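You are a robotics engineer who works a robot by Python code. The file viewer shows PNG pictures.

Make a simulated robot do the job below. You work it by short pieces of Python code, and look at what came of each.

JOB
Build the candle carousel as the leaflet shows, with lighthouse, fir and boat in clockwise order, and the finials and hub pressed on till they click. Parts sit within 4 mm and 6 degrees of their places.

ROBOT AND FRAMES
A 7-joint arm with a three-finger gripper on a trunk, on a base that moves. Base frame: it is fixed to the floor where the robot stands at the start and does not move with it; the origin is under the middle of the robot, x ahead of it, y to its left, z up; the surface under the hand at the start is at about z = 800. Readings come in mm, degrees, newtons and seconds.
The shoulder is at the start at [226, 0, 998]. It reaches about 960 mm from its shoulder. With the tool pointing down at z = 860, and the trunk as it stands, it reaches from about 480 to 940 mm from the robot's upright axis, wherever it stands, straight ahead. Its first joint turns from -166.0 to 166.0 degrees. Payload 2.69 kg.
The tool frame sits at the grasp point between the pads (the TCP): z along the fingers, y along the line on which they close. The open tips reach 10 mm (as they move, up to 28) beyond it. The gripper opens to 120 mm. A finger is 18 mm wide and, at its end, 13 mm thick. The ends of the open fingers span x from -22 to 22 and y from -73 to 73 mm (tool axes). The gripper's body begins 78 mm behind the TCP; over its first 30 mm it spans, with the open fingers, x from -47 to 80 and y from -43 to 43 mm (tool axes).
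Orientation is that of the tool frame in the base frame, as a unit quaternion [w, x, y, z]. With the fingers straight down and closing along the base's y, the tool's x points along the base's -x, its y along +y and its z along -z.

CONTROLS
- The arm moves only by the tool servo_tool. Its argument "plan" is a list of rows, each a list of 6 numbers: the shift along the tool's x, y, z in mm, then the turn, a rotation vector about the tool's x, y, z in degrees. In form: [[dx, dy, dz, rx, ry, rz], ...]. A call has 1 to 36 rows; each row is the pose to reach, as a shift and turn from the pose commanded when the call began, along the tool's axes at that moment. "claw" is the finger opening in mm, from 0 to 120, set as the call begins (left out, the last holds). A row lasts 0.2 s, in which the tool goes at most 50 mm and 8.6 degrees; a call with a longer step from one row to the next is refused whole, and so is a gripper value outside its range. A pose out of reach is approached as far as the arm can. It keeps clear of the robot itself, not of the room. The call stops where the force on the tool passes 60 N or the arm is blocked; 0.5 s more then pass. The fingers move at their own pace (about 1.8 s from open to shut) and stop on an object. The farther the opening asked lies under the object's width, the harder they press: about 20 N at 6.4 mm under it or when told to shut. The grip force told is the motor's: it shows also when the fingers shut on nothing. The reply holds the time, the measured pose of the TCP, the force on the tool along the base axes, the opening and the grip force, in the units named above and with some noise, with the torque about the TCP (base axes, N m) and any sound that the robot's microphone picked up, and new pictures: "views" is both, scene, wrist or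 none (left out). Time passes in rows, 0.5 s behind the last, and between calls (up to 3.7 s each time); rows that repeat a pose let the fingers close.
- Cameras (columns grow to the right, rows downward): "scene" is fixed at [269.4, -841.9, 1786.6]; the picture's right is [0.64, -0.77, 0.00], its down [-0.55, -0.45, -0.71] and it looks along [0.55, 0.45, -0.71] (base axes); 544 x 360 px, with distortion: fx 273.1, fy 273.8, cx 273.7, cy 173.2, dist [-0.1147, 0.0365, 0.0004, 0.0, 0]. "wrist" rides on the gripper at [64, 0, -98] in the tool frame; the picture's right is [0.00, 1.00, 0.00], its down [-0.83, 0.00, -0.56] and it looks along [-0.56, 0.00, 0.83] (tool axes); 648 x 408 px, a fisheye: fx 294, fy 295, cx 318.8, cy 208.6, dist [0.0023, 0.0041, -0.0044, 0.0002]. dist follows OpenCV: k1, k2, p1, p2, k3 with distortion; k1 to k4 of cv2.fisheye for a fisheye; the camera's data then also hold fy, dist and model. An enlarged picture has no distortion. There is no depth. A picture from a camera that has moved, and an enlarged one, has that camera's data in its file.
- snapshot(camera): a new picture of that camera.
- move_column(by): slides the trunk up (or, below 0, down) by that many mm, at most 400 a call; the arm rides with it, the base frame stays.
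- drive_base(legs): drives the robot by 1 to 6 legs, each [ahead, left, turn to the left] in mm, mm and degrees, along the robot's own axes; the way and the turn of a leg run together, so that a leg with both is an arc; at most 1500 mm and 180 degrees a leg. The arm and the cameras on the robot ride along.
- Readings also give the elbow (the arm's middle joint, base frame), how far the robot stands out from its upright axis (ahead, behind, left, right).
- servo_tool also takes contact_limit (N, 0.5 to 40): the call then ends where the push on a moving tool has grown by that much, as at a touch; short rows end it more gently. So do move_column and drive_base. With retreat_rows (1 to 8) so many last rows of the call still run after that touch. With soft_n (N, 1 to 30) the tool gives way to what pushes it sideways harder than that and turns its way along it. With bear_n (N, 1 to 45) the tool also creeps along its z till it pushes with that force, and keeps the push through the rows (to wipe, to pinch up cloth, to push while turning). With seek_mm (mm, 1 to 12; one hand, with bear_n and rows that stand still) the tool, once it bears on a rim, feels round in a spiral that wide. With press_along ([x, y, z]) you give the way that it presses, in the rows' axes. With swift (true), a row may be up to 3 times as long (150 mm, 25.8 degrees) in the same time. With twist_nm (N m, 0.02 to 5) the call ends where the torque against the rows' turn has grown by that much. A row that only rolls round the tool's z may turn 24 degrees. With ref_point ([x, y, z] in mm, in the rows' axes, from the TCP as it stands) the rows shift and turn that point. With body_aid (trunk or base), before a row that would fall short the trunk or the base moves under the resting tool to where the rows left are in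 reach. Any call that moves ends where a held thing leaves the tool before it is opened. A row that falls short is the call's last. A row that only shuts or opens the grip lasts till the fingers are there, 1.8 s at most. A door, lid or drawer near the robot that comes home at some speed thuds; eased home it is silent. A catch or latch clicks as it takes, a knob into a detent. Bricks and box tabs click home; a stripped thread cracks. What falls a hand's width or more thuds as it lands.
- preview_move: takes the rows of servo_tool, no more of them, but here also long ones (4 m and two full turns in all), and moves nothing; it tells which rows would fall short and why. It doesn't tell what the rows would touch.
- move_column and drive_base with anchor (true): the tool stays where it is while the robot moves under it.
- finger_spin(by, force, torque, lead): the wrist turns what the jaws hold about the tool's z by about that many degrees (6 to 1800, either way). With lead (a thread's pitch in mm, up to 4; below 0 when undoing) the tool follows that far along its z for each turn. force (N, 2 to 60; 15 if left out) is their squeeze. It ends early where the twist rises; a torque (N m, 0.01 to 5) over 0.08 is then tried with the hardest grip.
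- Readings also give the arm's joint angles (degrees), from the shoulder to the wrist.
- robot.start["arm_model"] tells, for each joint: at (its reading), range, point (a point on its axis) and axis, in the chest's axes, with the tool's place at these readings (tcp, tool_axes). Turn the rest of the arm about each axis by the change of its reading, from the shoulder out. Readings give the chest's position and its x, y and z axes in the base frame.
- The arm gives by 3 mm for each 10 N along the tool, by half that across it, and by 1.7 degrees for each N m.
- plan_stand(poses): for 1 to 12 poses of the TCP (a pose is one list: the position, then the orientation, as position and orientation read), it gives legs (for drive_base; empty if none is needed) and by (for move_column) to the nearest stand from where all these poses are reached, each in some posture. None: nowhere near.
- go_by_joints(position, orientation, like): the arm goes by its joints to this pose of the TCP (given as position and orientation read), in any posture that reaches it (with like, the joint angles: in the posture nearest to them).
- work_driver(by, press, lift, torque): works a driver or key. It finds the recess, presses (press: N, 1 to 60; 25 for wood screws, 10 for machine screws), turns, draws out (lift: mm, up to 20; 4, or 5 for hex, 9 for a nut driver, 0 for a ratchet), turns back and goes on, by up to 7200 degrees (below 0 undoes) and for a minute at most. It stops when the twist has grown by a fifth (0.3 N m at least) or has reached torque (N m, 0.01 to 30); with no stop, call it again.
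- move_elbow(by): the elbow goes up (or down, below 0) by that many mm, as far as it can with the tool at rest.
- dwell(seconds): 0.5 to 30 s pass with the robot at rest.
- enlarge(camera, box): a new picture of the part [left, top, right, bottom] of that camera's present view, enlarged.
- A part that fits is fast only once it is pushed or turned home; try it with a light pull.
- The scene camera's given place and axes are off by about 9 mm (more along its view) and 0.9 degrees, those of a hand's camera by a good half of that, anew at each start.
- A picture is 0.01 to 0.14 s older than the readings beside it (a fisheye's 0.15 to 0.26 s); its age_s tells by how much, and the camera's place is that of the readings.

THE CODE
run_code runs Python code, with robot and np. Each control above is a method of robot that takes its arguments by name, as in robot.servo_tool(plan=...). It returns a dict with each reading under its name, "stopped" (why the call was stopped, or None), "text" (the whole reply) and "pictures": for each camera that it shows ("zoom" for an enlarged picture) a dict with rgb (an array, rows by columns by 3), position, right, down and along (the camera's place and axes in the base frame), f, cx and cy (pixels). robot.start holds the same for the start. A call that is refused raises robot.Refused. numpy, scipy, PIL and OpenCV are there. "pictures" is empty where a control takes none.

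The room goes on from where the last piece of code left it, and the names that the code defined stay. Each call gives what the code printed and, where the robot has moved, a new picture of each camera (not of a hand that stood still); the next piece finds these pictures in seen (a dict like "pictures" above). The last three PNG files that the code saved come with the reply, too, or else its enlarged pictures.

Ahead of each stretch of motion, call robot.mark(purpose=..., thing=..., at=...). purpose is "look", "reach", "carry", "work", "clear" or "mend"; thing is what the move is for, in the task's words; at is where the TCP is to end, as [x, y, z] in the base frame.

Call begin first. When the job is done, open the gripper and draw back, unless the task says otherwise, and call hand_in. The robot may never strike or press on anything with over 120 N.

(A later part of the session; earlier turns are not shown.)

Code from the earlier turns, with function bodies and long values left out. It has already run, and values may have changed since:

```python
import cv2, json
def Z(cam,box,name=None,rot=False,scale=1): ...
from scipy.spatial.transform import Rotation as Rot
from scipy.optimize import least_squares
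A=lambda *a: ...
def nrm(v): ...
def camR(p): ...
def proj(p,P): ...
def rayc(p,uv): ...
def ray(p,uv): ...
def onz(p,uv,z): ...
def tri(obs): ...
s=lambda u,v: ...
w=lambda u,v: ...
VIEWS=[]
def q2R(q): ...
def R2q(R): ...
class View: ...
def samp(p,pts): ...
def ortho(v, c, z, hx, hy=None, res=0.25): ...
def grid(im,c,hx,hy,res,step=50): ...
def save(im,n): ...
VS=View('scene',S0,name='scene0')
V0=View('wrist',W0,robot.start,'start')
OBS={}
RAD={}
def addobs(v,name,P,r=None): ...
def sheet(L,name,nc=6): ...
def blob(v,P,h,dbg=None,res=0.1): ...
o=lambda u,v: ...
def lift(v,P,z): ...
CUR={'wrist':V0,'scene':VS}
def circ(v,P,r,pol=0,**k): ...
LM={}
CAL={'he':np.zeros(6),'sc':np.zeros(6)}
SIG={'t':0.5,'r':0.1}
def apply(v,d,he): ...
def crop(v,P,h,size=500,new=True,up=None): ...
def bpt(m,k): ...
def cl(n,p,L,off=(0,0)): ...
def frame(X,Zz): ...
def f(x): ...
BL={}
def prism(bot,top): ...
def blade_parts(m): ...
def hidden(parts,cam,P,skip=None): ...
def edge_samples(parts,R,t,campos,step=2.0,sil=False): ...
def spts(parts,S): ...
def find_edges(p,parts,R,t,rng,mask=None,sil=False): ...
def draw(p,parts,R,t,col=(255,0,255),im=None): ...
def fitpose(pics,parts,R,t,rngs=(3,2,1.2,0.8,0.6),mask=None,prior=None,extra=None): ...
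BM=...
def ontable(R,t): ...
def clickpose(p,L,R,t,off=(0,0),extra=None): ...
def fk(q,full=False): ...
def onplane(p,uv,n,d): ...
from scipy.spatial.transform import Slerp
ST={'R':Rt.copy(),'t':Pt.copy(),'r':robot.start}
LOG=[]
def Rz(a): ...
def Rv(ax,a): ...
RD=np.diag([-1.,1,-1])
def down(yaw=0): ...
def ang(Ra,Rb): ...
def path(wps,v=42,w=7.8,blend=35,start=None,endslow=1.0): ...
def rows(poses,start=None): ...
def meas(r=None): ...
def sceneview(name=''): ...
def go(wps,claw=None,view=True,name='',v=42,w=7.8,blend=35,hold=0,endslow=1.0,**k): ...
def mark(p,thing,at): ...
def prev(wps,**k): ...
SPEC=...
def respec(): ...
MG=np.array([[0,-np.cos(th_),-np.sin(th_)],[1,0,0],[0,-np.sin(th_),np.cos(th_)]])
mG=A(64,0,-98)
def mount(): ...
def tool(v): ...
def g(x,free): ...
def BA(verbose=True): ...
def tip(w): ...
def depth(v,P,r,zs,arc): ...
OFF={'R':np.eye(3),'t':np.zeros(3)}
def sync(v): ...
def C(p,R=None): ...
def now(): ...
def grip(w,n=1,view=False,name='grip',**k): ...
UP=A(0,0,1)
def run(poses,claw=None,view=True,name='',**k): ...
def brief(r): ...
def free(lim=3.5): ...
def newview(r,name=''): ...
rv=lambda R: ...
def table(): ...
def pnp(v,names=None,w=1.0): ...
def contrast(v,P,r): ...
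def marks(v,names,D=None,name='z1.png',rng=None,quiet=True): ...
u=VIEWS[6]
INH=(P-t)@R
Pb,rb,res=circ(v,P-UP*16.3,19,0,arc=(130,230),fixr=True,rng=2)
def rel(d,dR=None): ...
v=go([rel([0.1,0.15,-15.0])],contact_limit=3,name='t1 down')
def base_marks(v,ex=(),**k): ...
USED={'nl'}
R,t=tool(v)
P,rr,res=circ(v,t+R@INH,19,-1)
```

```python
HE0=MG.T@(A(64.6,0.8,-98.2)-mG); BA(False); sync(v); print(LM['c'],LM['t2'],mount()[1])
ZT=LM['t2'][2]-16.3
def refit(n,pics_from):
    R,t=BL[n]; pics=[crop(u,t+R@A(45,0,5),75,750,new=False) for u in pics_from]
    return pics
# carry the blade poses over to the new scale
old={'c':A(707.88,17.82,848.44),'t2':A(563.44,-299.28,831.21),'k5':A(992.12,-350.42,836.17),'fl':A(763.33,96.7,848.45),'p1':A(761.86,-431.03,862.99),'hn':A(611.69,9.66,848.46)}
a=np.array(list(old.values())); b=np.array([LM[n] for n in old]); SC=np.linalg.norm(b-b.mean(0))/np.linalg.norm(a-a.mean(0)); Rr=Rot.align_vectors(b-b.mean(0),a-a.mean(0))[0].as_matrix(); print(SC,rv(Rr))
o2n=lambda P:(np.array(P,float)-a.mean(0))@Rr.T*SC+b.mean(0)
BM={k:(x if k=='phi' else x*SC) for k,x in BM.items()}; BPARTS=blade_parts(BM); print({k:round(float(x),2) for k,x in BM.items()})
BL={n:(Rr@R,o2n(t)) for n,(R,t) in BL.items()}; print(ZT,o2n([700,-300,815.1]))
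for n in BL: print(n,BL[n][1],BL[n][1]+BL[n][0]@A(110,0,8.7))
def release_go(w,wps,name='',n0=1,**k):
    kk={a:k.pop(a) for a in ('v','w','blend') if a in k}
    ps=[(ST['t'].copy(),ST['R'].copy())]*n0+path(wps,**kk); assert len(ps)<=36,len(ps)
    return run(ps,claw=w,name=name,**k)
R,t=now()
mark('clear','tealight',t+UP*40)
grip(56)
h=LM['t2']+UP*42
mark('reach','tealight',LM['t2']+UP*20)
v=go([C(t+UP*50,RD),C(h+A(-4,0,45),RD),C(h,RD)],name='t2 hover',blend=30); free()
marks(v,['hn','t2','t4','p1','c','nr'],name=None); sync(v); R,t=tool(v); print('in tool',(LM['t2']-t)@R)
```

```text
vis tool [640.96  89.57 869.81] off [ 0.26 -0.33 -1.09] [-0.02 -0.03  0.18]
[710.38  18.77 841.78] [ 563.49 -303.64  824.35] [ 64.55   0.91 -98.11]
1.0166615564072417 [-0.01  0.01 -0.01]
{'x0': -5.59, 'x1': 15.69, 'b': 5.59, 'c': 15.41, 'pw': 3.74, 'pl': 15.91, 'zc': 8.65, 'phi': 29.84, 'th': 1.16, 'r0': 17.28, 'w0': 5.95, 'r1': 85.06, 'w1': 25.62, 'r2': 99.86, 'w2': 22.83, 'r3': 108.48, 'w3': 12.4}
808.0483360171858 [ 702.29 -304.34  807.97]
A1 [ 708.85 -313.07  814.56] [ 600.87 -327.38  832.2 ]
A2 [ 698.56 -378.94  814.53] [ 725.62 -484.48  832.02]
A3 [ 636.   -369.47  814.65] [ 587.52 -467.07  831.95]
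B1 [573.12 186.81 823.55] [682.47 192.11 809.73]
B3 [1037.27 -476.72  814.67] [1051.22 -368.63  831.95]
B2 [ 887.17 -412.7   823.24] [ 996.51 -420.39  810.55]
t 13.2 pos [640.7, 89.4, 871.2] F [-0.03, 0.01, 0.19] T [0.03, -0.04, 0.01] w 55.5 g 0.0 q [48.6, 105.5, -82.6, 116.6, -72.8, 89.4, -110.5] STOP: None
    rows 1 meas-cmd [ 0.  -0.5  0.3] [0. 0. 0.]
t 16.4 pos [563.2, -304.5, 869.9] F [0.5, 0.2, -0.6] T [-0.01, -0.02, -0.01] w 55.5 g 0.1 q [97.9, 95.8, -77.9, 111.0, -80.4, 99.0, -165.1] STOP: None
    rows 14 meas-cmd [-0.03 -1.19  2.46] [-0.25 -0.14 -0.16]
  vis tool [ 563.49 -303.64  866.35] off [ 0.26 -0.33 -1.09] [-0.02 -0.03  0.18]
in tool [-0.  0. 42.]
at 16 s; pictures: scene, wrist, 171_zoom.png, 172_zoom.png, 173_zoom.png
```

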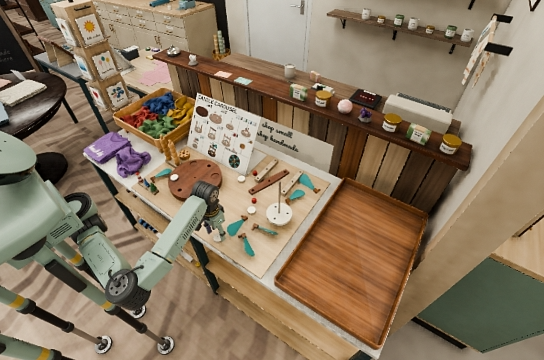

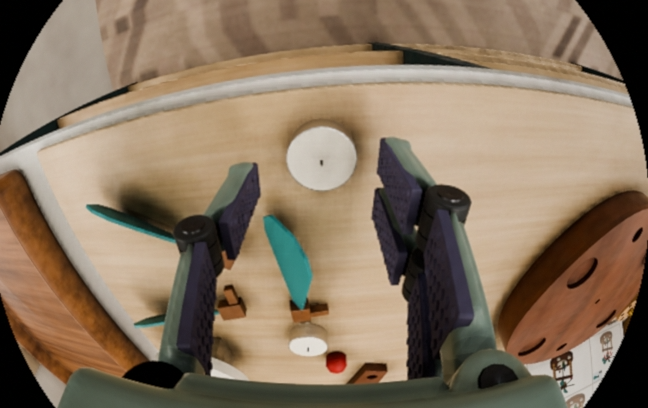

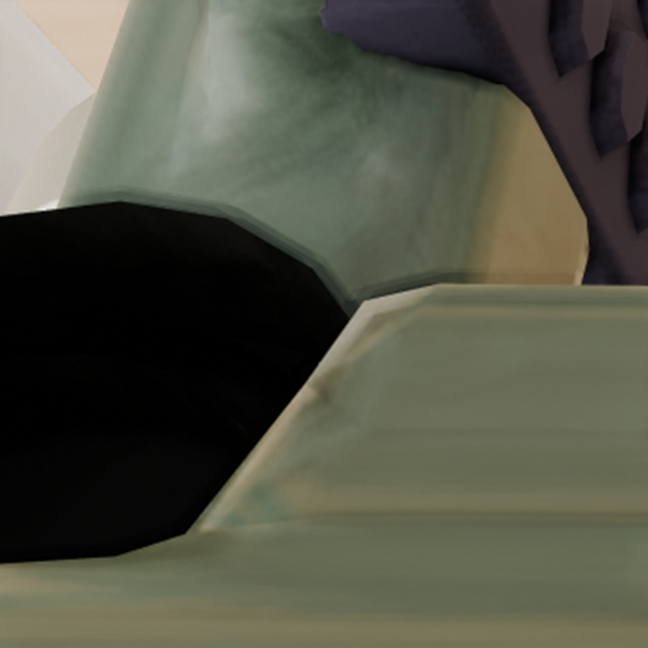

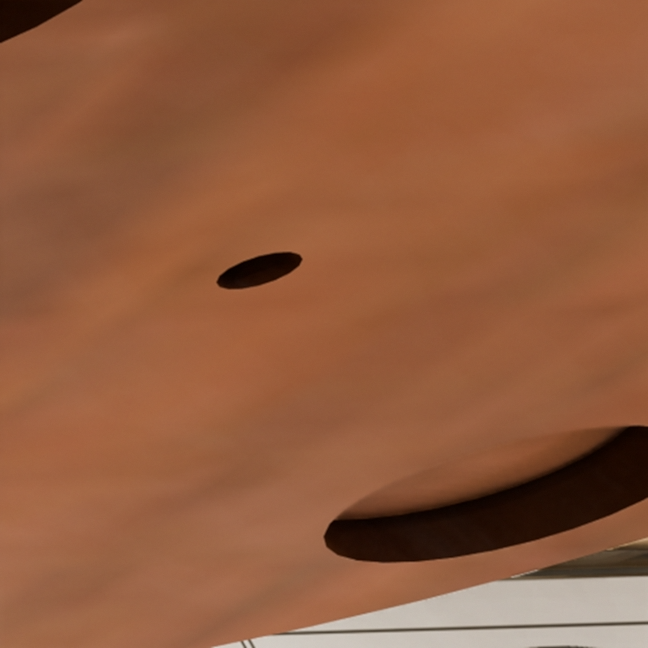

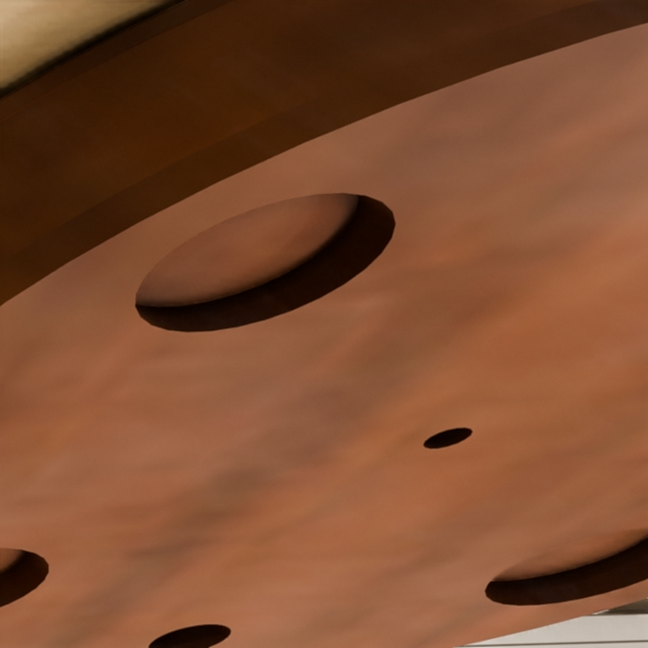

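```python
def coarse(v,P,r,pol,mm=9):
    P=np.array(P,float); a=np.linspace(0,2*np.pi,48,endpoint=False); Dd=np.c_[np.cos(a),np.sin(a),0*a]; h=r+mm
    box=P+h*np.array([v.R[:,0],-v.R[:,0],v.R[:,1],-v.R[:,1]]); b=v.best(box)
    if CUR[v.cam] is v and (b is None or b['f']<700): v.zat(P,h*1.35)
    b=v.best(box) or v.best(P[None]) or v.pic()
    c=crop(v,P,h*1.1,240,new=False,up=-v.R[:,1]); uv=proj(c,P+Dd*r); tg=np.roll(uv,-1,0)-np.roll(uv,1,0); nn=np.c_[tg[:,1],-tg[:,0]]; nn/=np.linalg.norm(nn,axis=1)[:,None]; nn*=np.sign(((uv-uv.mean(0))*nn).sum(1))[:,None]
    g=cv2.GaussianBlur(np.log(c['rgb'].astype(np.float32).mean(2)+20),(0,0),1.6); gy,gx=np.gradient(g); m=int(mm/(h*1.1)*120); S=np.zeros((2*m+1,2*m+1)); gx=np.pad(gx,m+40); gy=np.pad(gy,m+40)
    for (x,y),n in zip(np.round(uv).astype(int)+40,nn):
        s=gx[y:y+2*m+1,x:x+2*m+1]*n[0]+gy[y:y+2*m+1,x:x+2*m+1]*n[1]; S+=np.clip(np.abs(s) if pol==0 else pol*s,0,0.06)
    i,j=np.unravel_index(S.argmax(),S.shape); return onz(c,proj(c,P)[0]+[j-m,i-m],P[2])[0]
def fit(v,P,r,pol,mm=7,dbg=None,**k):
    P=coarse(v,P,r,pol,mm); return circ(v,P,r,pol,dbg=dbg,rng=k.pop('rng',1.8),**k)
def marks(v,names,D=None,name='z1.png',quiet=True,mm=8):
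    D=[] if D is None else D; got=[]; H,W=v.full['rgb'].shape[:2]; msg=[]
    for n in names:
        uv=proj(v.pic(),LM[n])[0]
        if not(8<uv[0]<W-8 and 8<uv[1]<H-8) or (LM[n]-v.t)@v.R[:,2]<20: msg.append(n+':out'); continue
        try:
            if n in SPEC:
                r,pol=SPEC[n][:2]; P,rr,res=fit(v,LM[n],r,pol,mm if len(got)<2 else 4,dbg=D)
                ok=abs(rr-r)<(0.025 if len(got)>1 else 0.05)*r+0.12 and res<(0.16 if n[0]=='t' else 0.09) and np.percentile(contrast(v,P,rr),25 if pol==1 else 60)>(0.25 if pol>=0 else 0.15)
            else:
                P=coarse(v,LM[n],4.8,1,mm if len(got)<2 else 4); P,rr=blob(v,P,9,D); res=0; ok=8.4<rr<9.9; rr=None
        except Exception as e: msg.append(n+':err '+str(e)[:30]); continue
        if not quiet: print(' ',n,(P-LM[n])[:2],rr and round(rr,2),round(res,2),'' if ok else 'REJECTED')
        if ok:
            addobs(v,n,P,rr); got.append(n)
            if v.cam=='wrist' and len(got)>=2: pnp(v,got)
        else: msg.append(n+':rej')
    if v.cam=='wrist' and got:
        e=pnp(v,got); print('  pnp',got,msg,'d',v.d,'res',np.linalg.norm(e,axis=1))
    else: print('  marks',got,msg)
    if name and D: sheet(D,name)
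    return got
marks(v,['t2','hn','c','nr','t4','fr','hf'],quiet=False); sync(v); R,t=tool(v); print('in tool',(LM['t2']-t)@R)
```

```text
t2 [-1.95  1.53] 18.14 0.06 
  hn [ -4.57 -10.86] 8.68 0.08 REJECTED
  c [ -8.22 -10.89] 3.96 0.02 
  nr [-0.13 -0.17] 19.89 0.02 
  t4 [ 2.1  -0.32] 18.39 0.02 
  fr [-0.79 -0.77] 19.84 0.03 
  hf [0.13 0.1 ] 9.33 0.02 
  pnp ['t2', 'c', 'nr', 't4', 'fr', 'hf'] ['hn:rej'] d [-1.19 -1.24  0.76  0.03  0.31  0.05] res [0.17 0.1  0.06 0.41 0.11 0.02]
  vis tool [ 563.17 -305.02  871.17] off [-0.06 -1.72  3.73] [-0.03 -0.12  0.12]
in tool [-0.24  1.39 46.82]
at 16 s; pictures: z1.png
```

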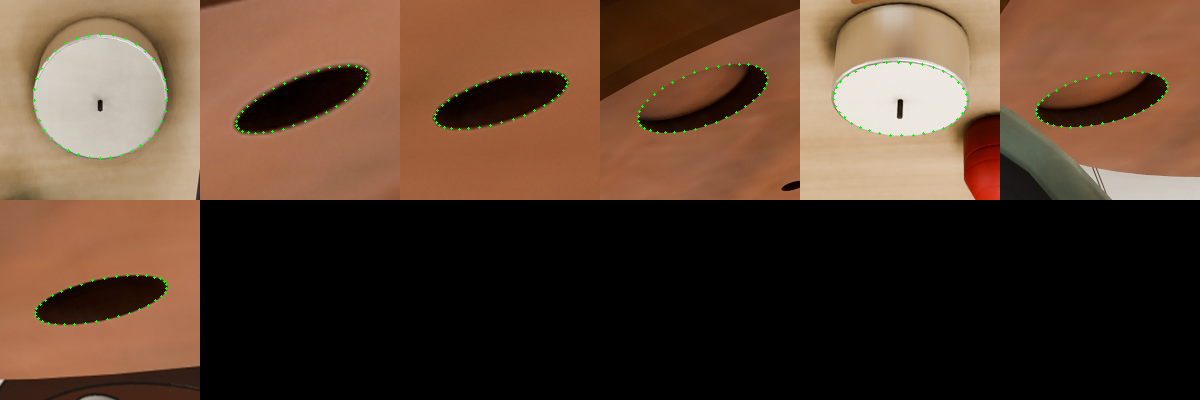

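```python
def run(poses,claw=None,view=True,name='',**k):
    pl=rows(poses); R0,t0=ST['R'].copy(),ST['t'].copy()
    if claw is not None: k['claw']=float(claw)
    if view: k['views']='wrist'
    r=robot.servo_tool(plan=pl,**k); Rm,tm=meas(r); ST['r']=r; LOG.append((name,poses[-1],{a:b for a,b in r.items() if a!='pictures'}))
    if 'bear_n' in k or 'soft_n' in k: ST['R'],ST['t']=poses[-1][1].copy(),tm-ST.get('bias',0)
    elif r['stopped']:
        Ps=np.array([t0]+[p for p,_ in poses]); u=np.linspace(0,len(poses),100*len(poses)+1); L=np.stack([np.interp(u,np.arange(len(Ps)),Ps[:,i]) for i in range(3)],1)
        j=np.linalg.norm(L-(tm-ST.get('bias',0)),axis=1).argmin(); ST['t']=L[j]; ST['R']=Slerp(np.arange(len(Ps)),Rot.from_matrix([R0]+[R for _,R in poses]))(u[j]).as_matrix()
    else:
        ST['t'],ST['R']=poses[-1][0].copy(),poses[-1][1].copy()
        if np.linalg.norm(r['wrist_force'])<3 and np.linalg.norm(tm-ST['t'])<6: ST['bias']=tm-ST['t']
    brief(r); print('    rows',len(pl),'meas-cmd',tm-poses[-1][0],rv(Rm@poses[-1][1].T))
    CUR['wrist']=None; CUR['scene']=None
    if view: return newview(r,name)
def brief(r):
    print('t',r.get('clock'),'pos',r['position'],'F',r.get('mean force',r['wrist_force']),'T',r.get('torque'),'w',r['gripper_width'],'g',r['grip_force'],'q',r['joint angles'],'STOP:',r['stopped'] and r['stopped'][:200])
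    ex={k:v for k,v in r.items() if k not in robot.start and k not in('pictures','mean force') and not k.startswith(('joints allow','stopped'))}
    if ex: print('   ',ex)
# restore the commanded pose lost at the contact stop
i=[k for k,l in enumerate(LOG) if l[0]=='t1 down'][0]; Rc=LOG[i][1][1]; Rw,tw=meas(LOG[i][2]); tc=LOG[i][1][0]+UP*(4.1+1.8)
ST['t']=tc+Rc@Rw.T@(ST['t']-tw); ST['R']=Rc@Rw.T@ST['R']; sync(v)
addobs(v,'hn',*fit(v,LM['hn'],*SPEC['hn'])[:2])
def tea_in_hand(v):
    R,t=tool(v); P,rr,res=fit(v,t+R@INH,19,-1,4); return P,rr,res
def pick_tea(n,R_):
    global INH
    g_=LM[n]+UP*19.7
    go([C(g_,R_)],view=False,contact_limit=4); free()
    v=grip(33,view=True); assert ST['r']['gripper_width']>35.5 and np.linalg.norm(ST['r']['wrist_force'])<5
    return v
v=pick_tea('t2',RD)
marks(v,['c','nr','hn','t4','hf'],name=None); sync(v); R,t=tool(v); P,rr,res=fit(v,LM['t2'],19,-1,4); INH=(P-t)@R; print(P,rr,res,INH)
```

```text
vis tool [ 563.17 -305.02  871.17] off [ 1.14 -0.35  0.42] [ 0.2  -0.09  0.15]
t 18.0 pos [563.6, -302.1, 841.9] F [0.8, -0.2, 0.0] T [0.01, 0.0, -0.04] w 55.5 g 0.1 q [98.1, 93.9, -80.7, 112.5, -83.1, 97.0, -164.5] STOP: None
    rows 3 meas-cmd [ 1.25  1.19 -1.73] [-0.03 -0.21 -0.19]
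t 19.1 pos [563.6, -302.0, 842.0] F [0.21, 0.1, 0.02] T [0.01, 0.01, -0.03] w 37.2 g 9.8 q [98.1, 93.9, -80.7, 112.5, -83.1, 97.1, -165.0] STOP: None
    rows 1 meas-cmd [ 1.25  1.29 -1.63] [-0.15 -0.21  0.38]
  pnp ['c', 'nr', 't4', 'hf'] ['hn:out'] d [-0.25 -0.8  -1.18 -0.04  0.09 -0.03] res [0.06 0.03 0.12 0.05]
  vis tool [ 563.66 -302.33  840.66] off [ 1.31  0.95 -2.97] [ 0.08 -0.21  0.57]
[ 563.47 -302.38  824.35] 18.743129699168556 0.07670155706505545 [ 0.22 -0.01 16.31]
at 19 s; pictures: scene, wrist, 186_zoom.png, 187_zoom.png, 188_zoom.png
```

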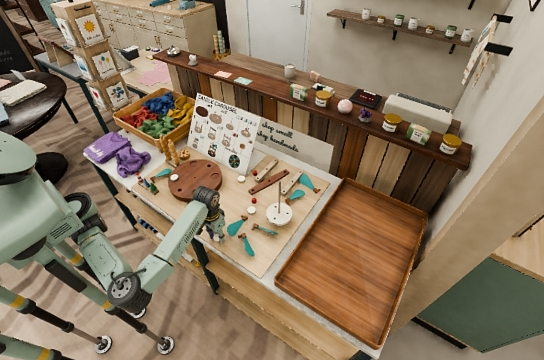

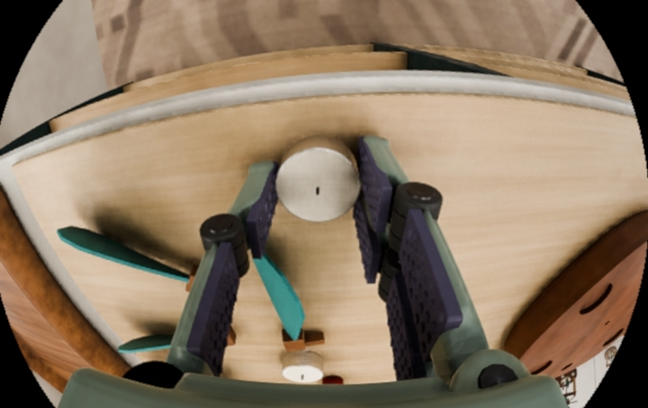

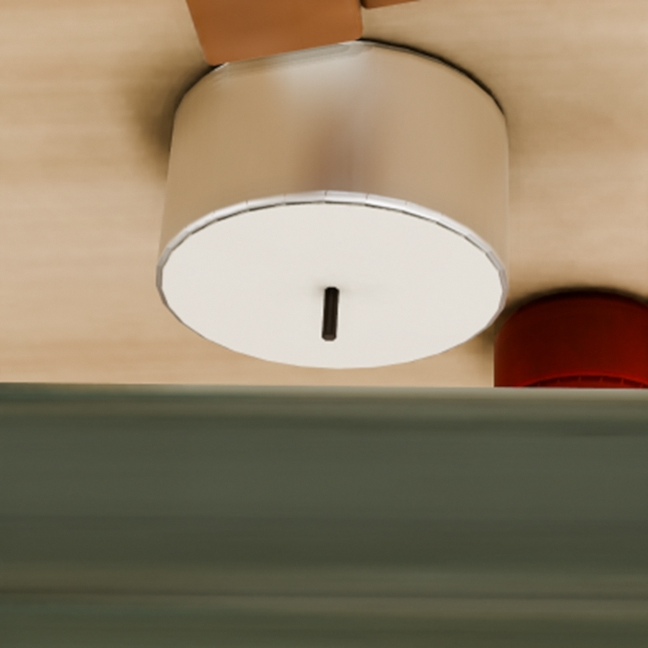

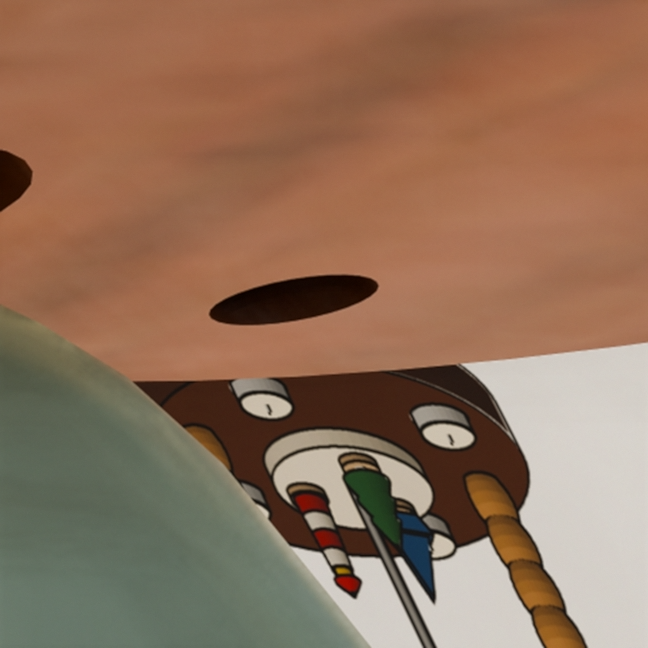

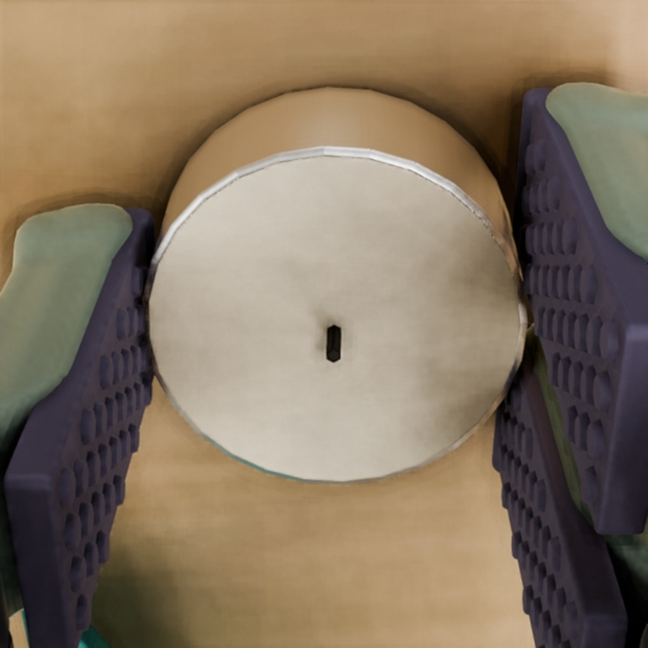

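```python
def settle(name='settled',s=0.5):
    r=robot.dwell(seconds=s); ST['r']=r; brief(r); Rm,tm=meas(r)
    if np.linalg.norm(r['wrist_force'])<3 and np.linalg.norm(tm-ST['t'])<6: ST['bias']=tm-ST['t']
    r=dict(r); r['pictures']=robot.snapshot(camera='wrist')['pictures']; CUR['scene']=None; return newview(r,name)
blank=lambda: save(np.zeros((4,4,3),np.uint8),'z0.png')
R,t=now(); R1=down(-15)
h=LM['nr']+UP*(16.3+6)-R1@INH
mark('carry','tealight',h-UP*12)
v=go([C(A(t[0],t[1],h[2]+30),RD),C(h+A(-15,-40,22),R1),C(h+UP*12),C(h)],name='t2 over nr',blend=[25,30,8],v=40); free()
base_marks(v,ex=['nr'],name=None); sync(v)
v=settle(); base_marks(v,ex=['nr'],name=None); sync(v)
P,rr,res=tea_in_hand(v); print('tea',P,rr,res,'to recess',LM['nr']-P)
Pb,rb,res=circ(v,P-UP*16.3,19,0,arc=(115,215),fixr=True,rng=2); print('bottom',Pb,res,LM['nr']-Pb); blank()
```

```text
t 21.8 pos [654.4, -61.4, 881.5] F [0.1, -0.7, -0.5] T [0.0, 0.03, 0.0] w 37.2 g 9.1 q [67.5, 104.6, -81.0, 114.3, -72.9, 92.1, -116.1] STOP: None
    rows 11 meas-cmd [ 1.58  1.08 -1.84] [-0.02 -0.08  0.05]
  pnp ['hn', 'c', 'fr', 'fl'] ['hf:rej'] d [ 0.39  0.81 -1.06  0.09 -0.06  0.  ] res [0.06 0.06 0.02 0.01]
  vis tool [654.91 -60.45 882.04] off [ 2.1   2.03 -1.3 ] [-0.03 -0.08  0.29]
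t 22.3 pos [654.4, -61.3, 881.3] F [0.2, 0.36, -0.43] T [-0.03, 0.0, -0.01] w 37.2 g 9.5 q [67.4, 104.6, -81.0, 114.3, -72.9, 92.1, -116.1] STOP: None
  pnp ['hn', 'c', 'fr', 'fl'] ['hf:rej'] d [ 0.47  0.08 -1.04  0.06 -0.01  0.03] res [0.06 0.07 0.05 0.01]
  vis tool [655.05 -61.01 881.88] off [ 2.23  1.46 -1.46] [ 0.01 -0.12  0.29]
tea [655.04 -61.27 865.57] 18.977005421499676 0.07021258483757009 to recess [ -1.14  -0.2  -23.81]
bottom [655.17 -61.29 849.27] 0.026260833784260095 [-1.26 -0.19 -7.51]
at 22 s; pictures: scene, wrist
```

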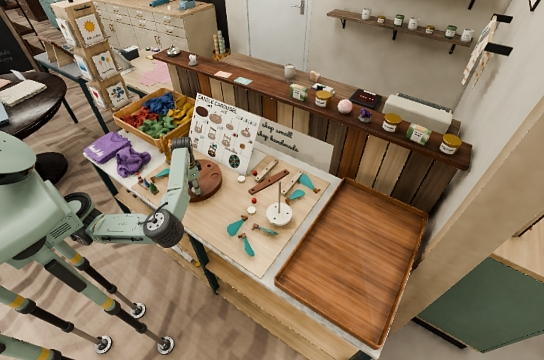

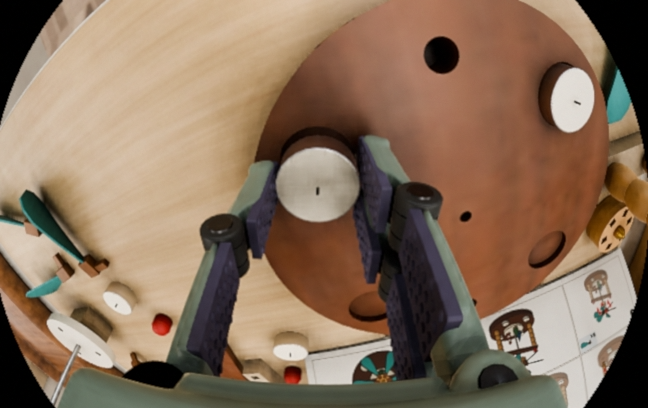

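```python
USED.add('nr')
v=go([rel([-1.2,-0.2,-4.5]),rel([-1.2,-0.2,-12.0])],contact_limit=3,name='t2 down',blend=2)
base_marks(v,name=None); sync(v); P,rr,res=tea_in_hand(v); print('tea',P,rr,res,'to recess',LM['nr']-P)
save(crop(v,P,45,500)['rgb'],'z1.png')
```

```text
t 23.6 pos [652.9, -60.6, 872.7] F [-0.7, 0.6, 1.4] T [0.04, -0.01, 0.03] w 37.2 g 9.6 q [67.8, 103.8, -82.1, 115.3, -74.1, 91.2, -115.8] STOP: stopped in row 2: the force on the tool changed by as much as was asked; the commanded pose now lies on the row's line, as far along as the tool got
    rows 2 meas-cmd [1.28 2.08 1.36] [-0.02 -0.08  0.05]
  pnp ['hn', 'c', 'fr', 'fl'] ['hf:rej'] d [ 0.32 -0.26 -0.84 -0.02  0.07 -0.02] res [0.06 0.08 0.06 0.02]
  vis tool [653.01 -61.88 870.08] off [ 1.4   0.79 -4.65] [ 0.05 -0.13  0.29]
tea [653.01 -62.13 853.77] 18.983213679397277 0.0493188665210483 to recess [  0.9    0.66 -12.01]
at 24 s; pictures: scene, wrist, z1.png
```

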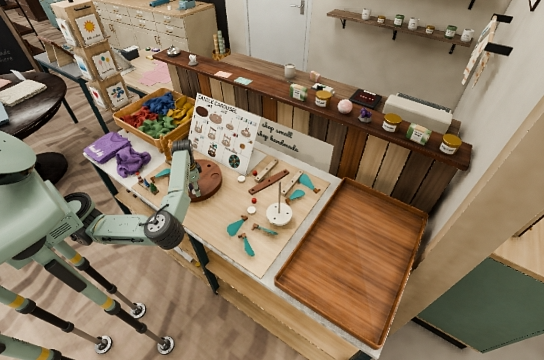

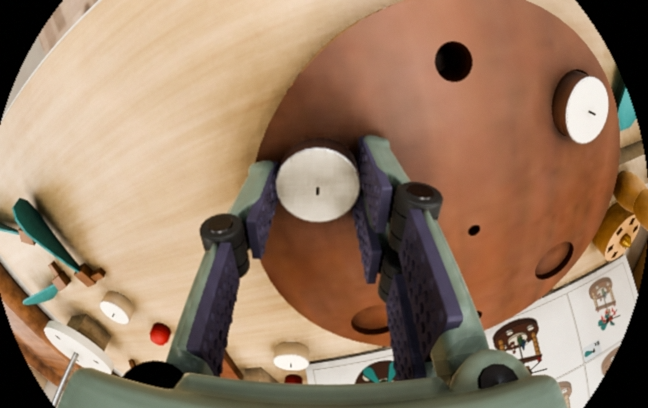

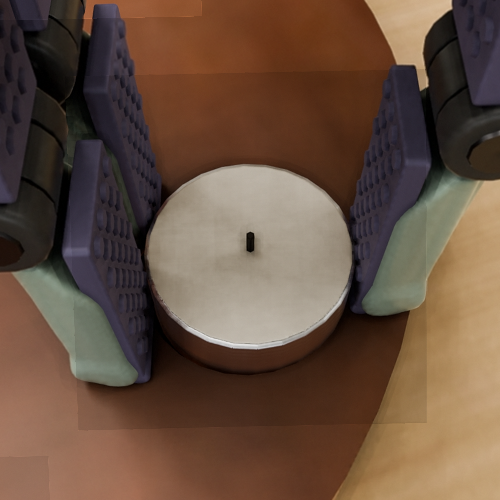

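```python
vs=sceneview()
L=[]
for P,h in (((803,-283,820),25),((915,-160,820),25),((800,-430,850),75),((780,205,825),45)):
    L.append([crop(vs,P,h,300),crop(v,P,h,300)])
sheet([l[k]['rgb'] for k in (0,1) for l in L],'z1.png',4)
```

```text
at 24 s; pictures: z1.png
```

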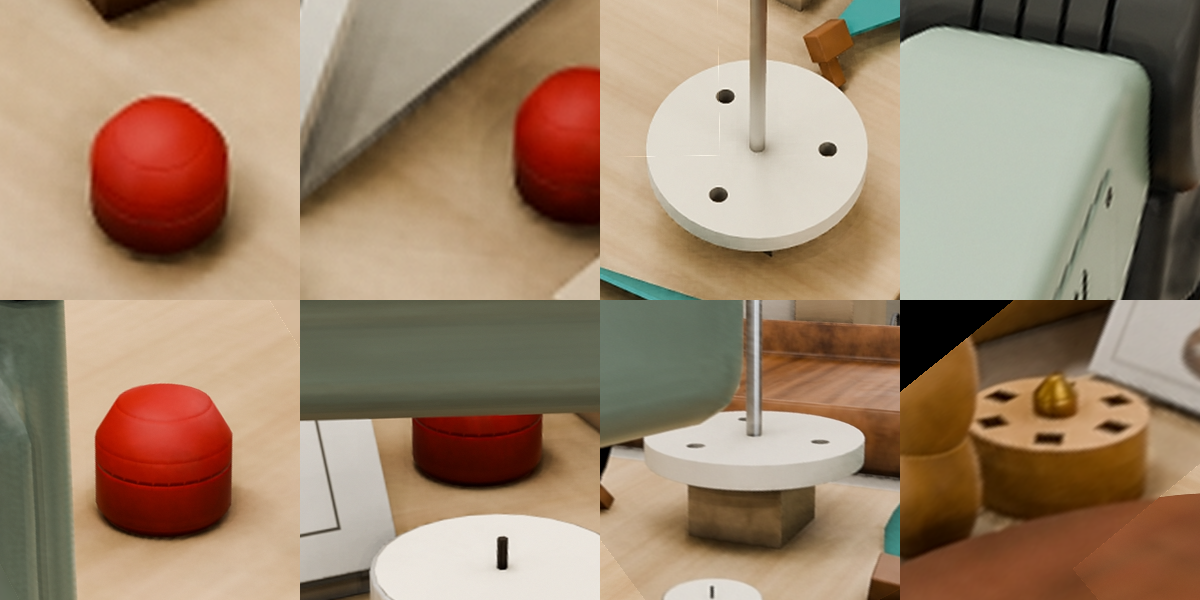

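```python
R,t=now(); OFF['t']=A(1.5,1.0,-2.0)
mark('clear','tealight',t+UP*40)
grip(53)
R1=down(-8); h=LM['t4']+UP*40
mark('reach','tealight',LM['t4']+UP*20)
v=go([C(t+UP*52,R),C(h+A(0,0,48),R1),C(h,R1)],name='t4 hover',blend=30,endslow=2,hold=1); free()
marks(v,['t4','x1','x2','k1','t3','c','hn','fr'],name='z1.png'); sync(v); R,t=tool(v); print('in tool',(LM['t4']-t)@R)
```

```text
t 24.1 pos [652.8, -62.1, 870.3] F [-0.31, -0.26, 0.97] T [0.02, -0.05, -0.02] w 53.2 g 0.0 q [67.8, 103.8, -82.2, 115.4, -74.2, 91.1, -115.8] STOP: None
    rows 1 meas-cmd [ 1.18  0.58 -4.42] [-0.03 -0.2   0.05]
t 26.9 pos [755.0, -316.0, 861.7] F [0.1, 0.2, -0.2] T [0.0, 0.0, 0.03] w 53.7 g 0.0 q [67.4, 98.2, -86.1, 72.1, -83.3, 96.2, -166.2] STOP: None
    rows 13 meas-cmd [ 2.13  0.37 -4.65] [ 0.17 -0.14 -0.09]
  pnp ['t4', 'x2', 't3'] ['x1:rej', 'k1:rej', 'c:out', 'hn:out', 'fr:out'] d [-1.45 -0.52 -0.21 -0.08 -0.08 -0.18] res [0.11 0.03 0.19]
  vis tool [ 753.97 -317.06  861.08] off [ 1.1  -0.69 -5.27] [-0.01 -0.11  0.18]
in tool [-0.16  1.78 36.73]
at 27 s; pictures: scene, wrist, z1.png
```

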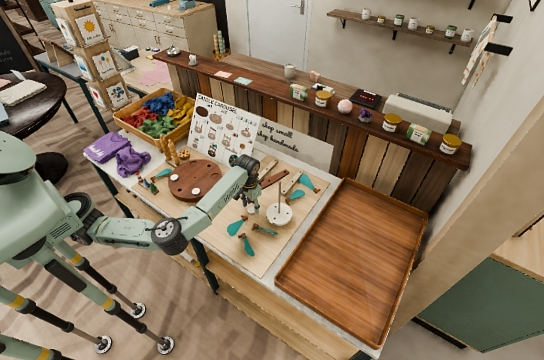

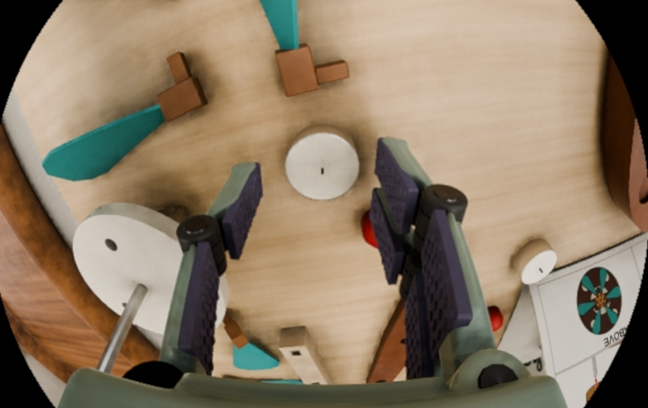

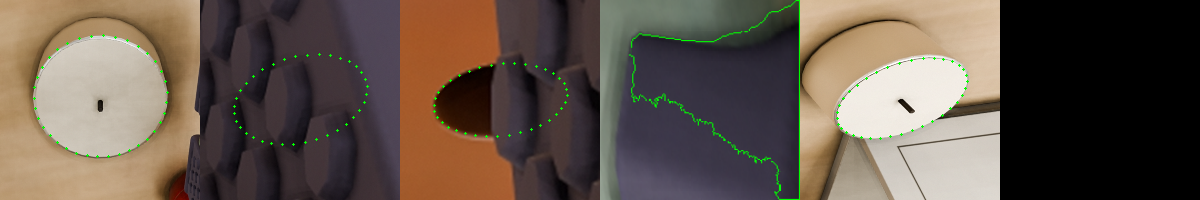

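```python
OBS.pop((v.id,'x2')); RAD.pop((v.id,'x2'))
marks(v,['p1'],name=None); pnp(v); sync(v); R,t=tool(v); print('in tool',(LM['t4']-t)@R)
VT4=v
for P,h in (((802,-430,846),60),(BL['A1'][1],25),(BL['A2'][1]+A(10,-40,8),70)): v.zat(P,h)
v=pick_tea('t4',R1)
marks(v,['t3','p1'],name=None); 
R,t=tool(v); P,rr,res=fit(v,LM['t4'],19,-1,4); INH=(P-t)@R; print(P,rr,res,INH); blank()
```

```text
pnp ['p1'] [] d [-1.18 -0.65  0.04  0.05 -0.09  0.05] res [0.01]
  vis tool [ 753.76 -317.12  861.11] off [ 0.89 -0.75 -5.24] [0.06 0.05 0.09]
in tool [-0.47  1.83 36.76]
t 28.0 pos [754.0, -315.2, 845.1] F [0.3, -0.2, 0.2] T [0.02, -0.01, 0.02] w 53.7 g 0.0 q [67.6, 97.0, -86.9, 73.1, -84.2, 94.9, -166.2] STOP: None
    rows 2 meas-cmd [ 0.52 -0.58 -4.19] [0.06 0.05 0.29]
t 28.8 pos [754.0, -315.2, 845.1] F [0.26, -0.21, 0.1] T [0.02, -0.02, -0.01] w 37.6 g 11.1 q [67.6, 97.0, -86.9, 73.1, -84.2, 94.9, -166.2] STOP: None
    rows 1 meas-cmd [ 0.52 -0.58 -4.19] [0.06 0.05 0.29]
  pnp ['t3', 'p1'] [] d [-1.06 -0.03 -2.39  0.15 -0.04 -0.01] res [0.06 0.01]
[ 754.11 -315.58  824.35] 18.823113427464616 0.08511867683889926 [ 0.39 -0.43 18.98]
at 29 s; pictures: scene, wrist
```

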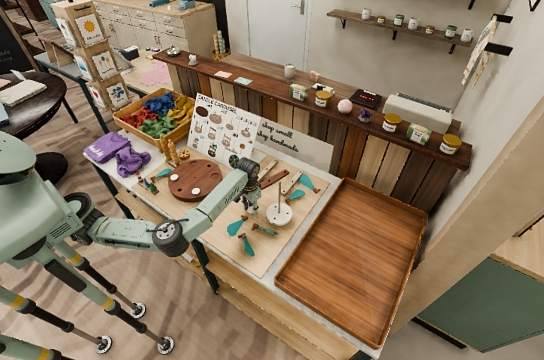

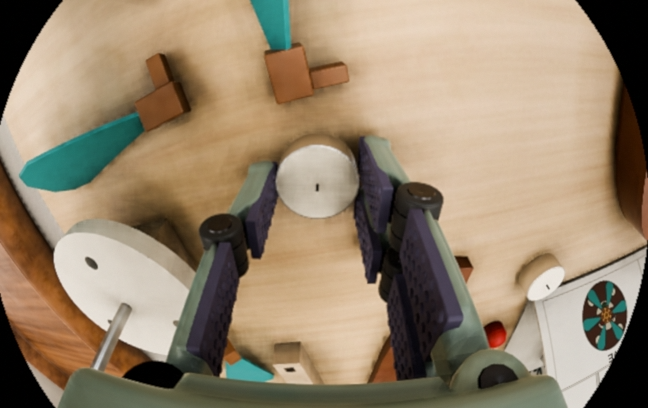

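```python
sync(v); R,t=now(); R1=down(0)
h=LM['fl']+UP*(16.3+6)-R1@INH
mark('carry','tealight',h-UP*12)
v=go([C(A(t[0],t[1],h[2]+32)),C(h+A(0,-20,26),R1),C(h+UP*12),C(h)],name='t4 over fl',blend=[25,30,8],v=45,endslow=1.5,hold=1); free()
base_marks(v,ex=['fl'],name='z1.png'); sync(v)
P,rr,res=tea_in_hand(v); print('tea',P,rr,res,'to recess',LM['fl']-P)
Pb,rb,res=circ(v,P-UP*16.3,19,0,arc=(130,230),fixr=True,rng=2); print('bottom',Pb,res,LM['fl']-Pb)
Pr,rb,res=circ(v,LM['fl'],20,0,arc=(140,220),fixr=True,rng=1.5); print('recess edge',Pr-LM['fl'],res)
```

```text
vis tool [ 754.61 -315.22  843.33] off [ 1.13 -0.6  -5.96] [0.11 0.2  0.48]
t 32.0 pos [767.0, 100.8, 885.6] F [0.2, -0.3, 0.6] T [-0.01, 0.01, -0.02] w 37.6 g 11.5 q [35.1, 103.1, -85.5, 89.1, -76.9, 94.5, -124.4] STOP: None
    rows 15 meas-cmd [ 0.96  0.8  -3.45] [ 0.11  0.2  -0.09]
  pnp ['c', 'fr'] ['hn:out', 'hf:rej'] d [ 0.76 -0.01 -1.94  0.01  0.1   0.06] res [0.02 0.02]
  vis tool [766.66 101.28 884.46] off [ 0.62  1.28 -4.59] [0.23 0.2  0.2 ]
tea [766.58 100.8  865.48] 19.05980558062446 0.06202374463905258 to recess [  0.2   -1.83 -23.67]
bottom [766.62 100.77 849.18] 0.02935659770662792 [ 0.15 -1.79 -7.37]
recess edge [0.4  0.17 0.  ] 0.029315484974246533
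at 32 s; pictures: scene, wrist, z1.png
```

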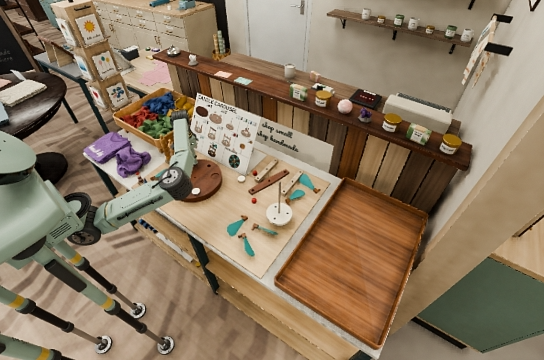

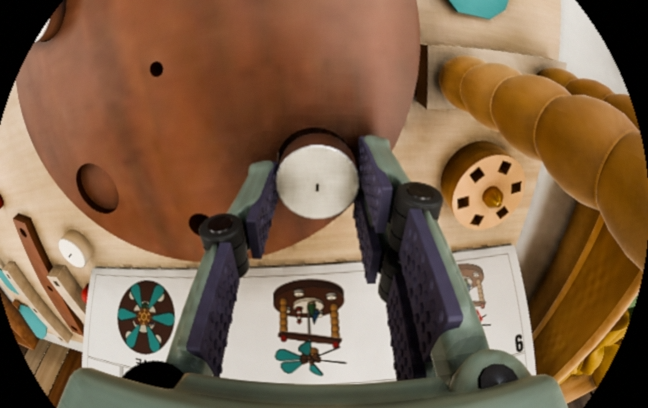

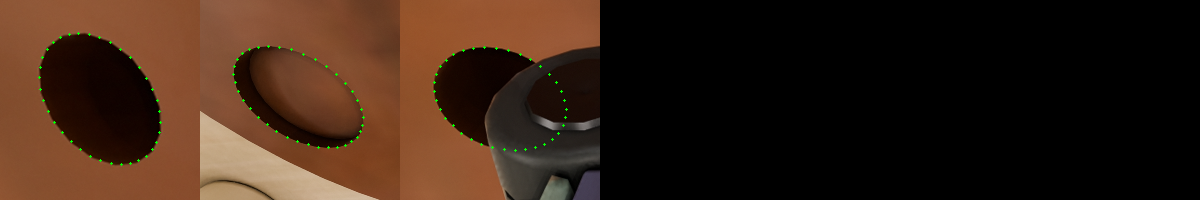

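```python
VFL=v; addobs(v,'hf',*fit(v,LM['hf'],*SPEC['hf'],4)[:2]); pnp(v)
c1=crop(v,(785,208,830),40,500); c2=crop(v,(722,185,850),50,500); sheet([c1['rgb'],c2['rgb']],'z2.png',2); HUBC=c1; POSTC=c2
USED.add('fl')
v=go([rel([0.4,-1.6,-4.0]),rel([0.4,-1.6,-13.2])],contact_limit=3,name='t4 down',blend=2)
marks(v,['c','fr'],name=None); sync(v); P,rr,res=tea_in_hand(v); print('tea',P,rr,res,'to recess',LM['fl']-P)
save(crop(v,P,45,500)['rgb'],'z1.png')
```

```text
t 33.4 pos [767.1, 98.5, 872.8] F [0.9, -0.4, 0.5] T [0.01, 0.01, 0.01] w 37.6 g 11.4 q [35.4, 102.2, -86.4, 89.7, -77.8, 93.6, -124.5] STOP: stopped in row 2: the force on the tool changed by as much as was asked; the commanded pose now lies on the row's line, as far along as the tool got
    rows 2 meas-cmd [ 0.66  0.1  -3.05] [ 0.11  0.2  -0.09]
  pnp ['c', 'fr'] [] d [ 0.25  0.11 -0.42  0.    0.02  0.05] res [0.01 0.01]
  vis tool [767.4   99.63 871.65] off [ 0.96  1.23 -4.61] [0.25 0.23 0.2 ]
tea [767.32  99.17 852.67] 19.06742801942153 0.05445637148866319 to recess [ -0.54  -0.19 -10.87]
at 33 s; pictures: scene, wrist, z2.png, z1.png
```

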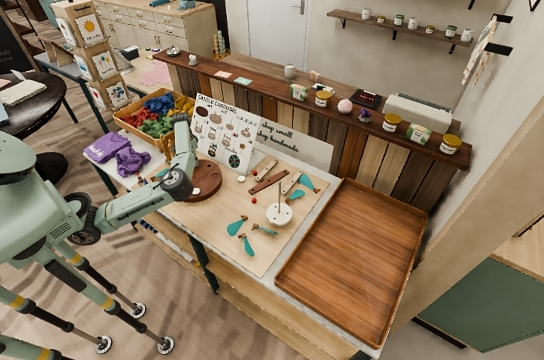

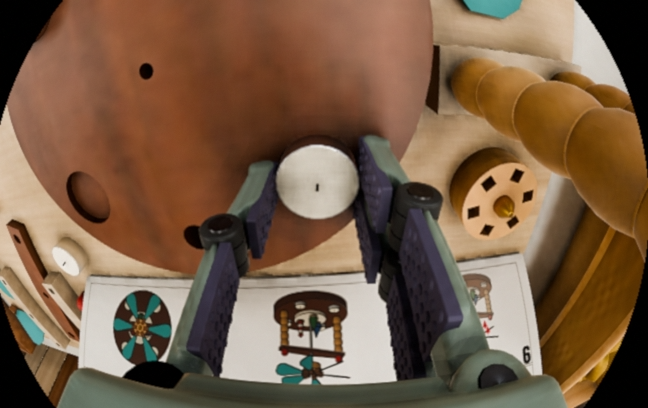

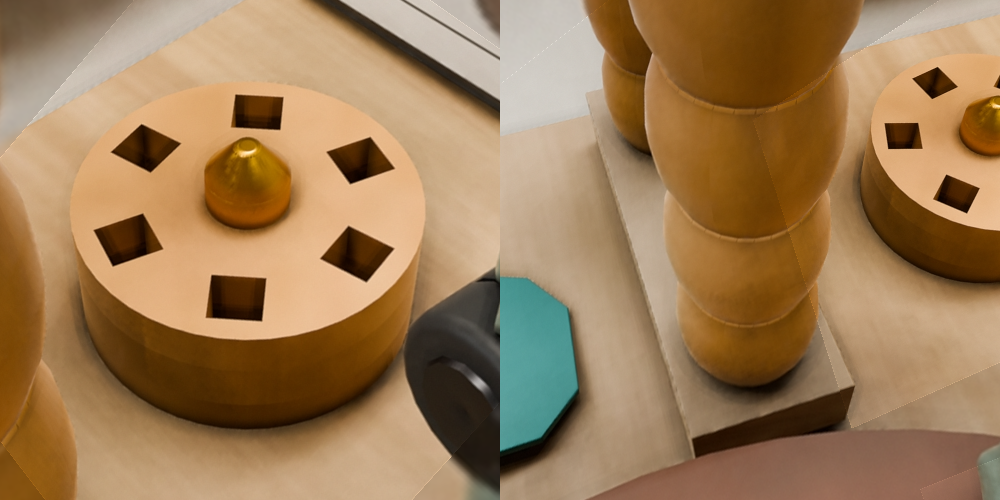

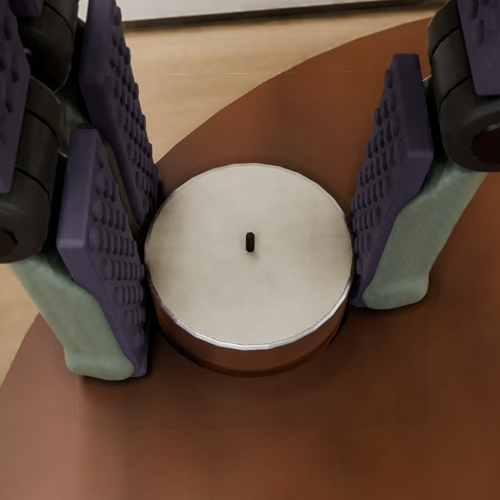

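```python
c1=crop(VS,(930,60,930),260,900,new=False); c2=crop(V0,(930,-100,880),150,600,new=False); save(c1['rgb'],'z1.png'); save(c2['rgb'],'z2.png')
```

```text
at 33 s; pictures: z1.png, z2.png
```

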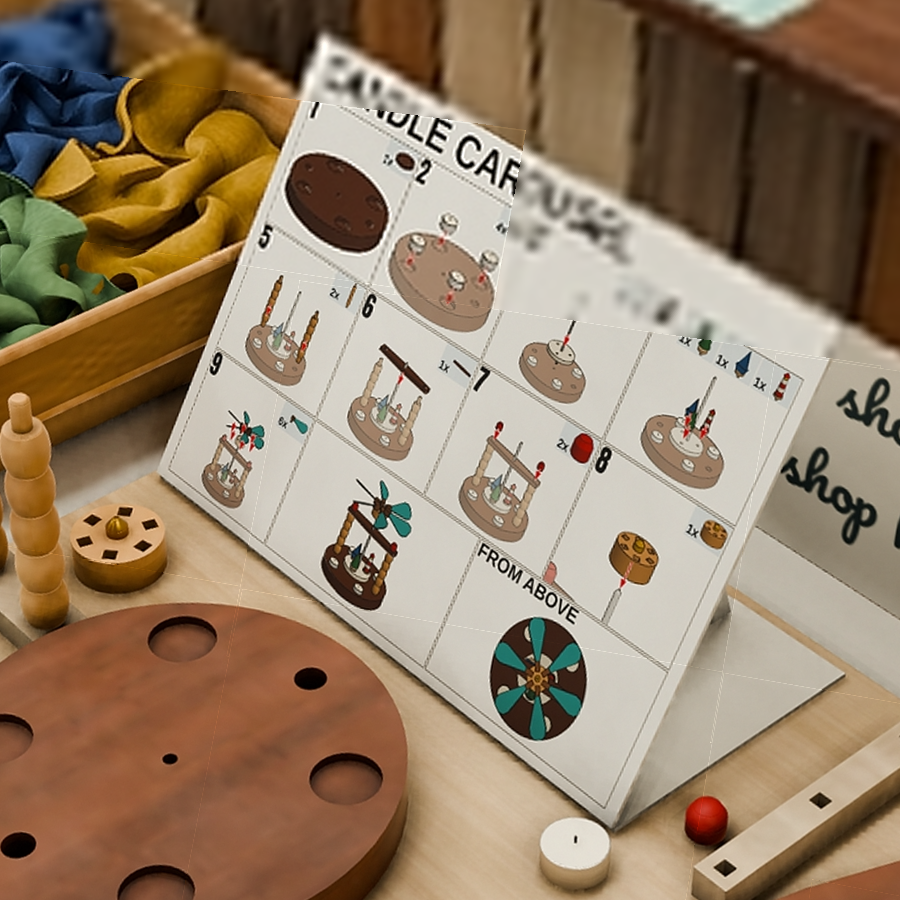

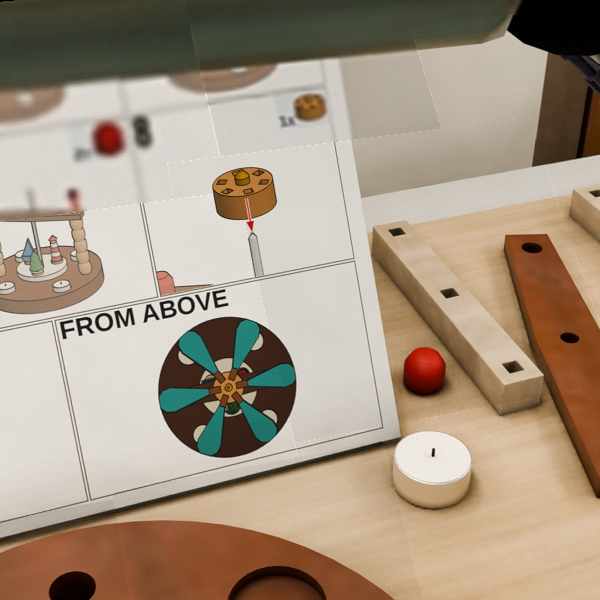

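```python
pts=[tri([(c1,a),(c2,b)]) for a,b in (((603,809),(383,428)),((669,669),(355,261)),((426,665),(89,500)),((478,538),(57,322)))]
print(pts); Pp=np.array([p for p,_ in pts]); nL=np.linalg.svd(Pp-Pp.mean(0))[2][2]; nL*=-np.sign(nL[0]); dL=nL@Pp.mean(0); print(nL,np.degrees(np.arcsin(nL[2])))
LEAF=onplane(c1,[(160,472),(611,827),(838,325),(322,33)],nL,dL); print(LEAF)
R1=down(2); g_=LM['t3']+UP*19.7
for q in ((-22,41,27),(-26,48,-25),(-47,43,-78),(-60,50,-110)): print(q,nL@(g_+R1@A(*q))-dL)
```

```text
[(array([ 892.35, -134.2 ,  819.29]), [0.03, 0.03]), (array([ 937.11, -130.31,  894.5 ]), [0.97, 0.97]), (array([880.65,  16.29, 819.51]), [1.03, 1.03]), (array([919.79,  18.47, 895.64]), [0.59, 0.59])]
[-0.87 -0.09  0.49] 29.079486696683094
[[ 852.17  270.49  816.61]
 [ 891.29 -142.81  813.09]
 [1038.33 -129.31 1078.58]
 [ 998.2   285.95 1080.67]]
(-22, 41, 27) 7.205050738565205
(-26, 48, -25) 28.597208137669213
(-47, 43, -78) 36.3216339335014
(-60, 50, -110) 40.14402381844974
at 33 s; pictures: none, as the robot has not moved
```

```python
R,t=now()
mark('clear','tealight',t+UP*40)
grip(52)
h=LM['t3']+UP*40+A(-1,0,0)
mark('reach','tealight',LM['t3']+UP*20)
v=go([C(t+UP*48,R),C(h+A(-12,0,52),R1),C(h,R1)],name='t3 hover',blend=28,endslow=2,hold=1); free()
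marks(v,['t3','x1','x2','k1','k2','fr','hf'],name='z1.png'); sync(v); R,t=tool(v); print('in tool',(LM['t3']-t)@R)
```

```text
t 34.2 pos [767.7, 100.7, 871.8] F [-0.04, -0.01, 0.18] T [-0.01, -0.03, 0.03] w 51.7 g 0.0 q [35.4, 102.1, -86.5, 89.7, -77.9, 93.5, -124.5] STOP: None
    rows 1 meas-cmd [ 1.26  2.3  -4.46] [ 0.11  0.2  -0.09]
t 37.0 pos [859.4, -149.9, 863.3] F [0.1, -1.3, 1.0] T [-0.02, -0.01, -0.01] w 51.7 g 0.0 q [44.0, 98.9, -88.0, 60.6, -83.5, 95.8, -164.6] STOP: None
    rows 13 meas-cmd [ 0.27 -0.06 -5.64] [ 0.02 -0.12 -0.19]
  pnp ['t3', 'x1', 'x2', 'k1', 'k2', 'fr', 'hf'] [] d [ 0.21 -1.59  1.38  0.03  0.12  0.11] res [0.05 0.1  0.03 3.22 0.14 0.1  0.05]
  vis tool [ 859.38 -151.85  863.74] off [ 0.25 -2.02 -5.2 ] [ 0.19 -0.    0.11]
in tool [-1.65  3.23 39.41]
at 37 s; pictures: scene, wrist, z1.png
```

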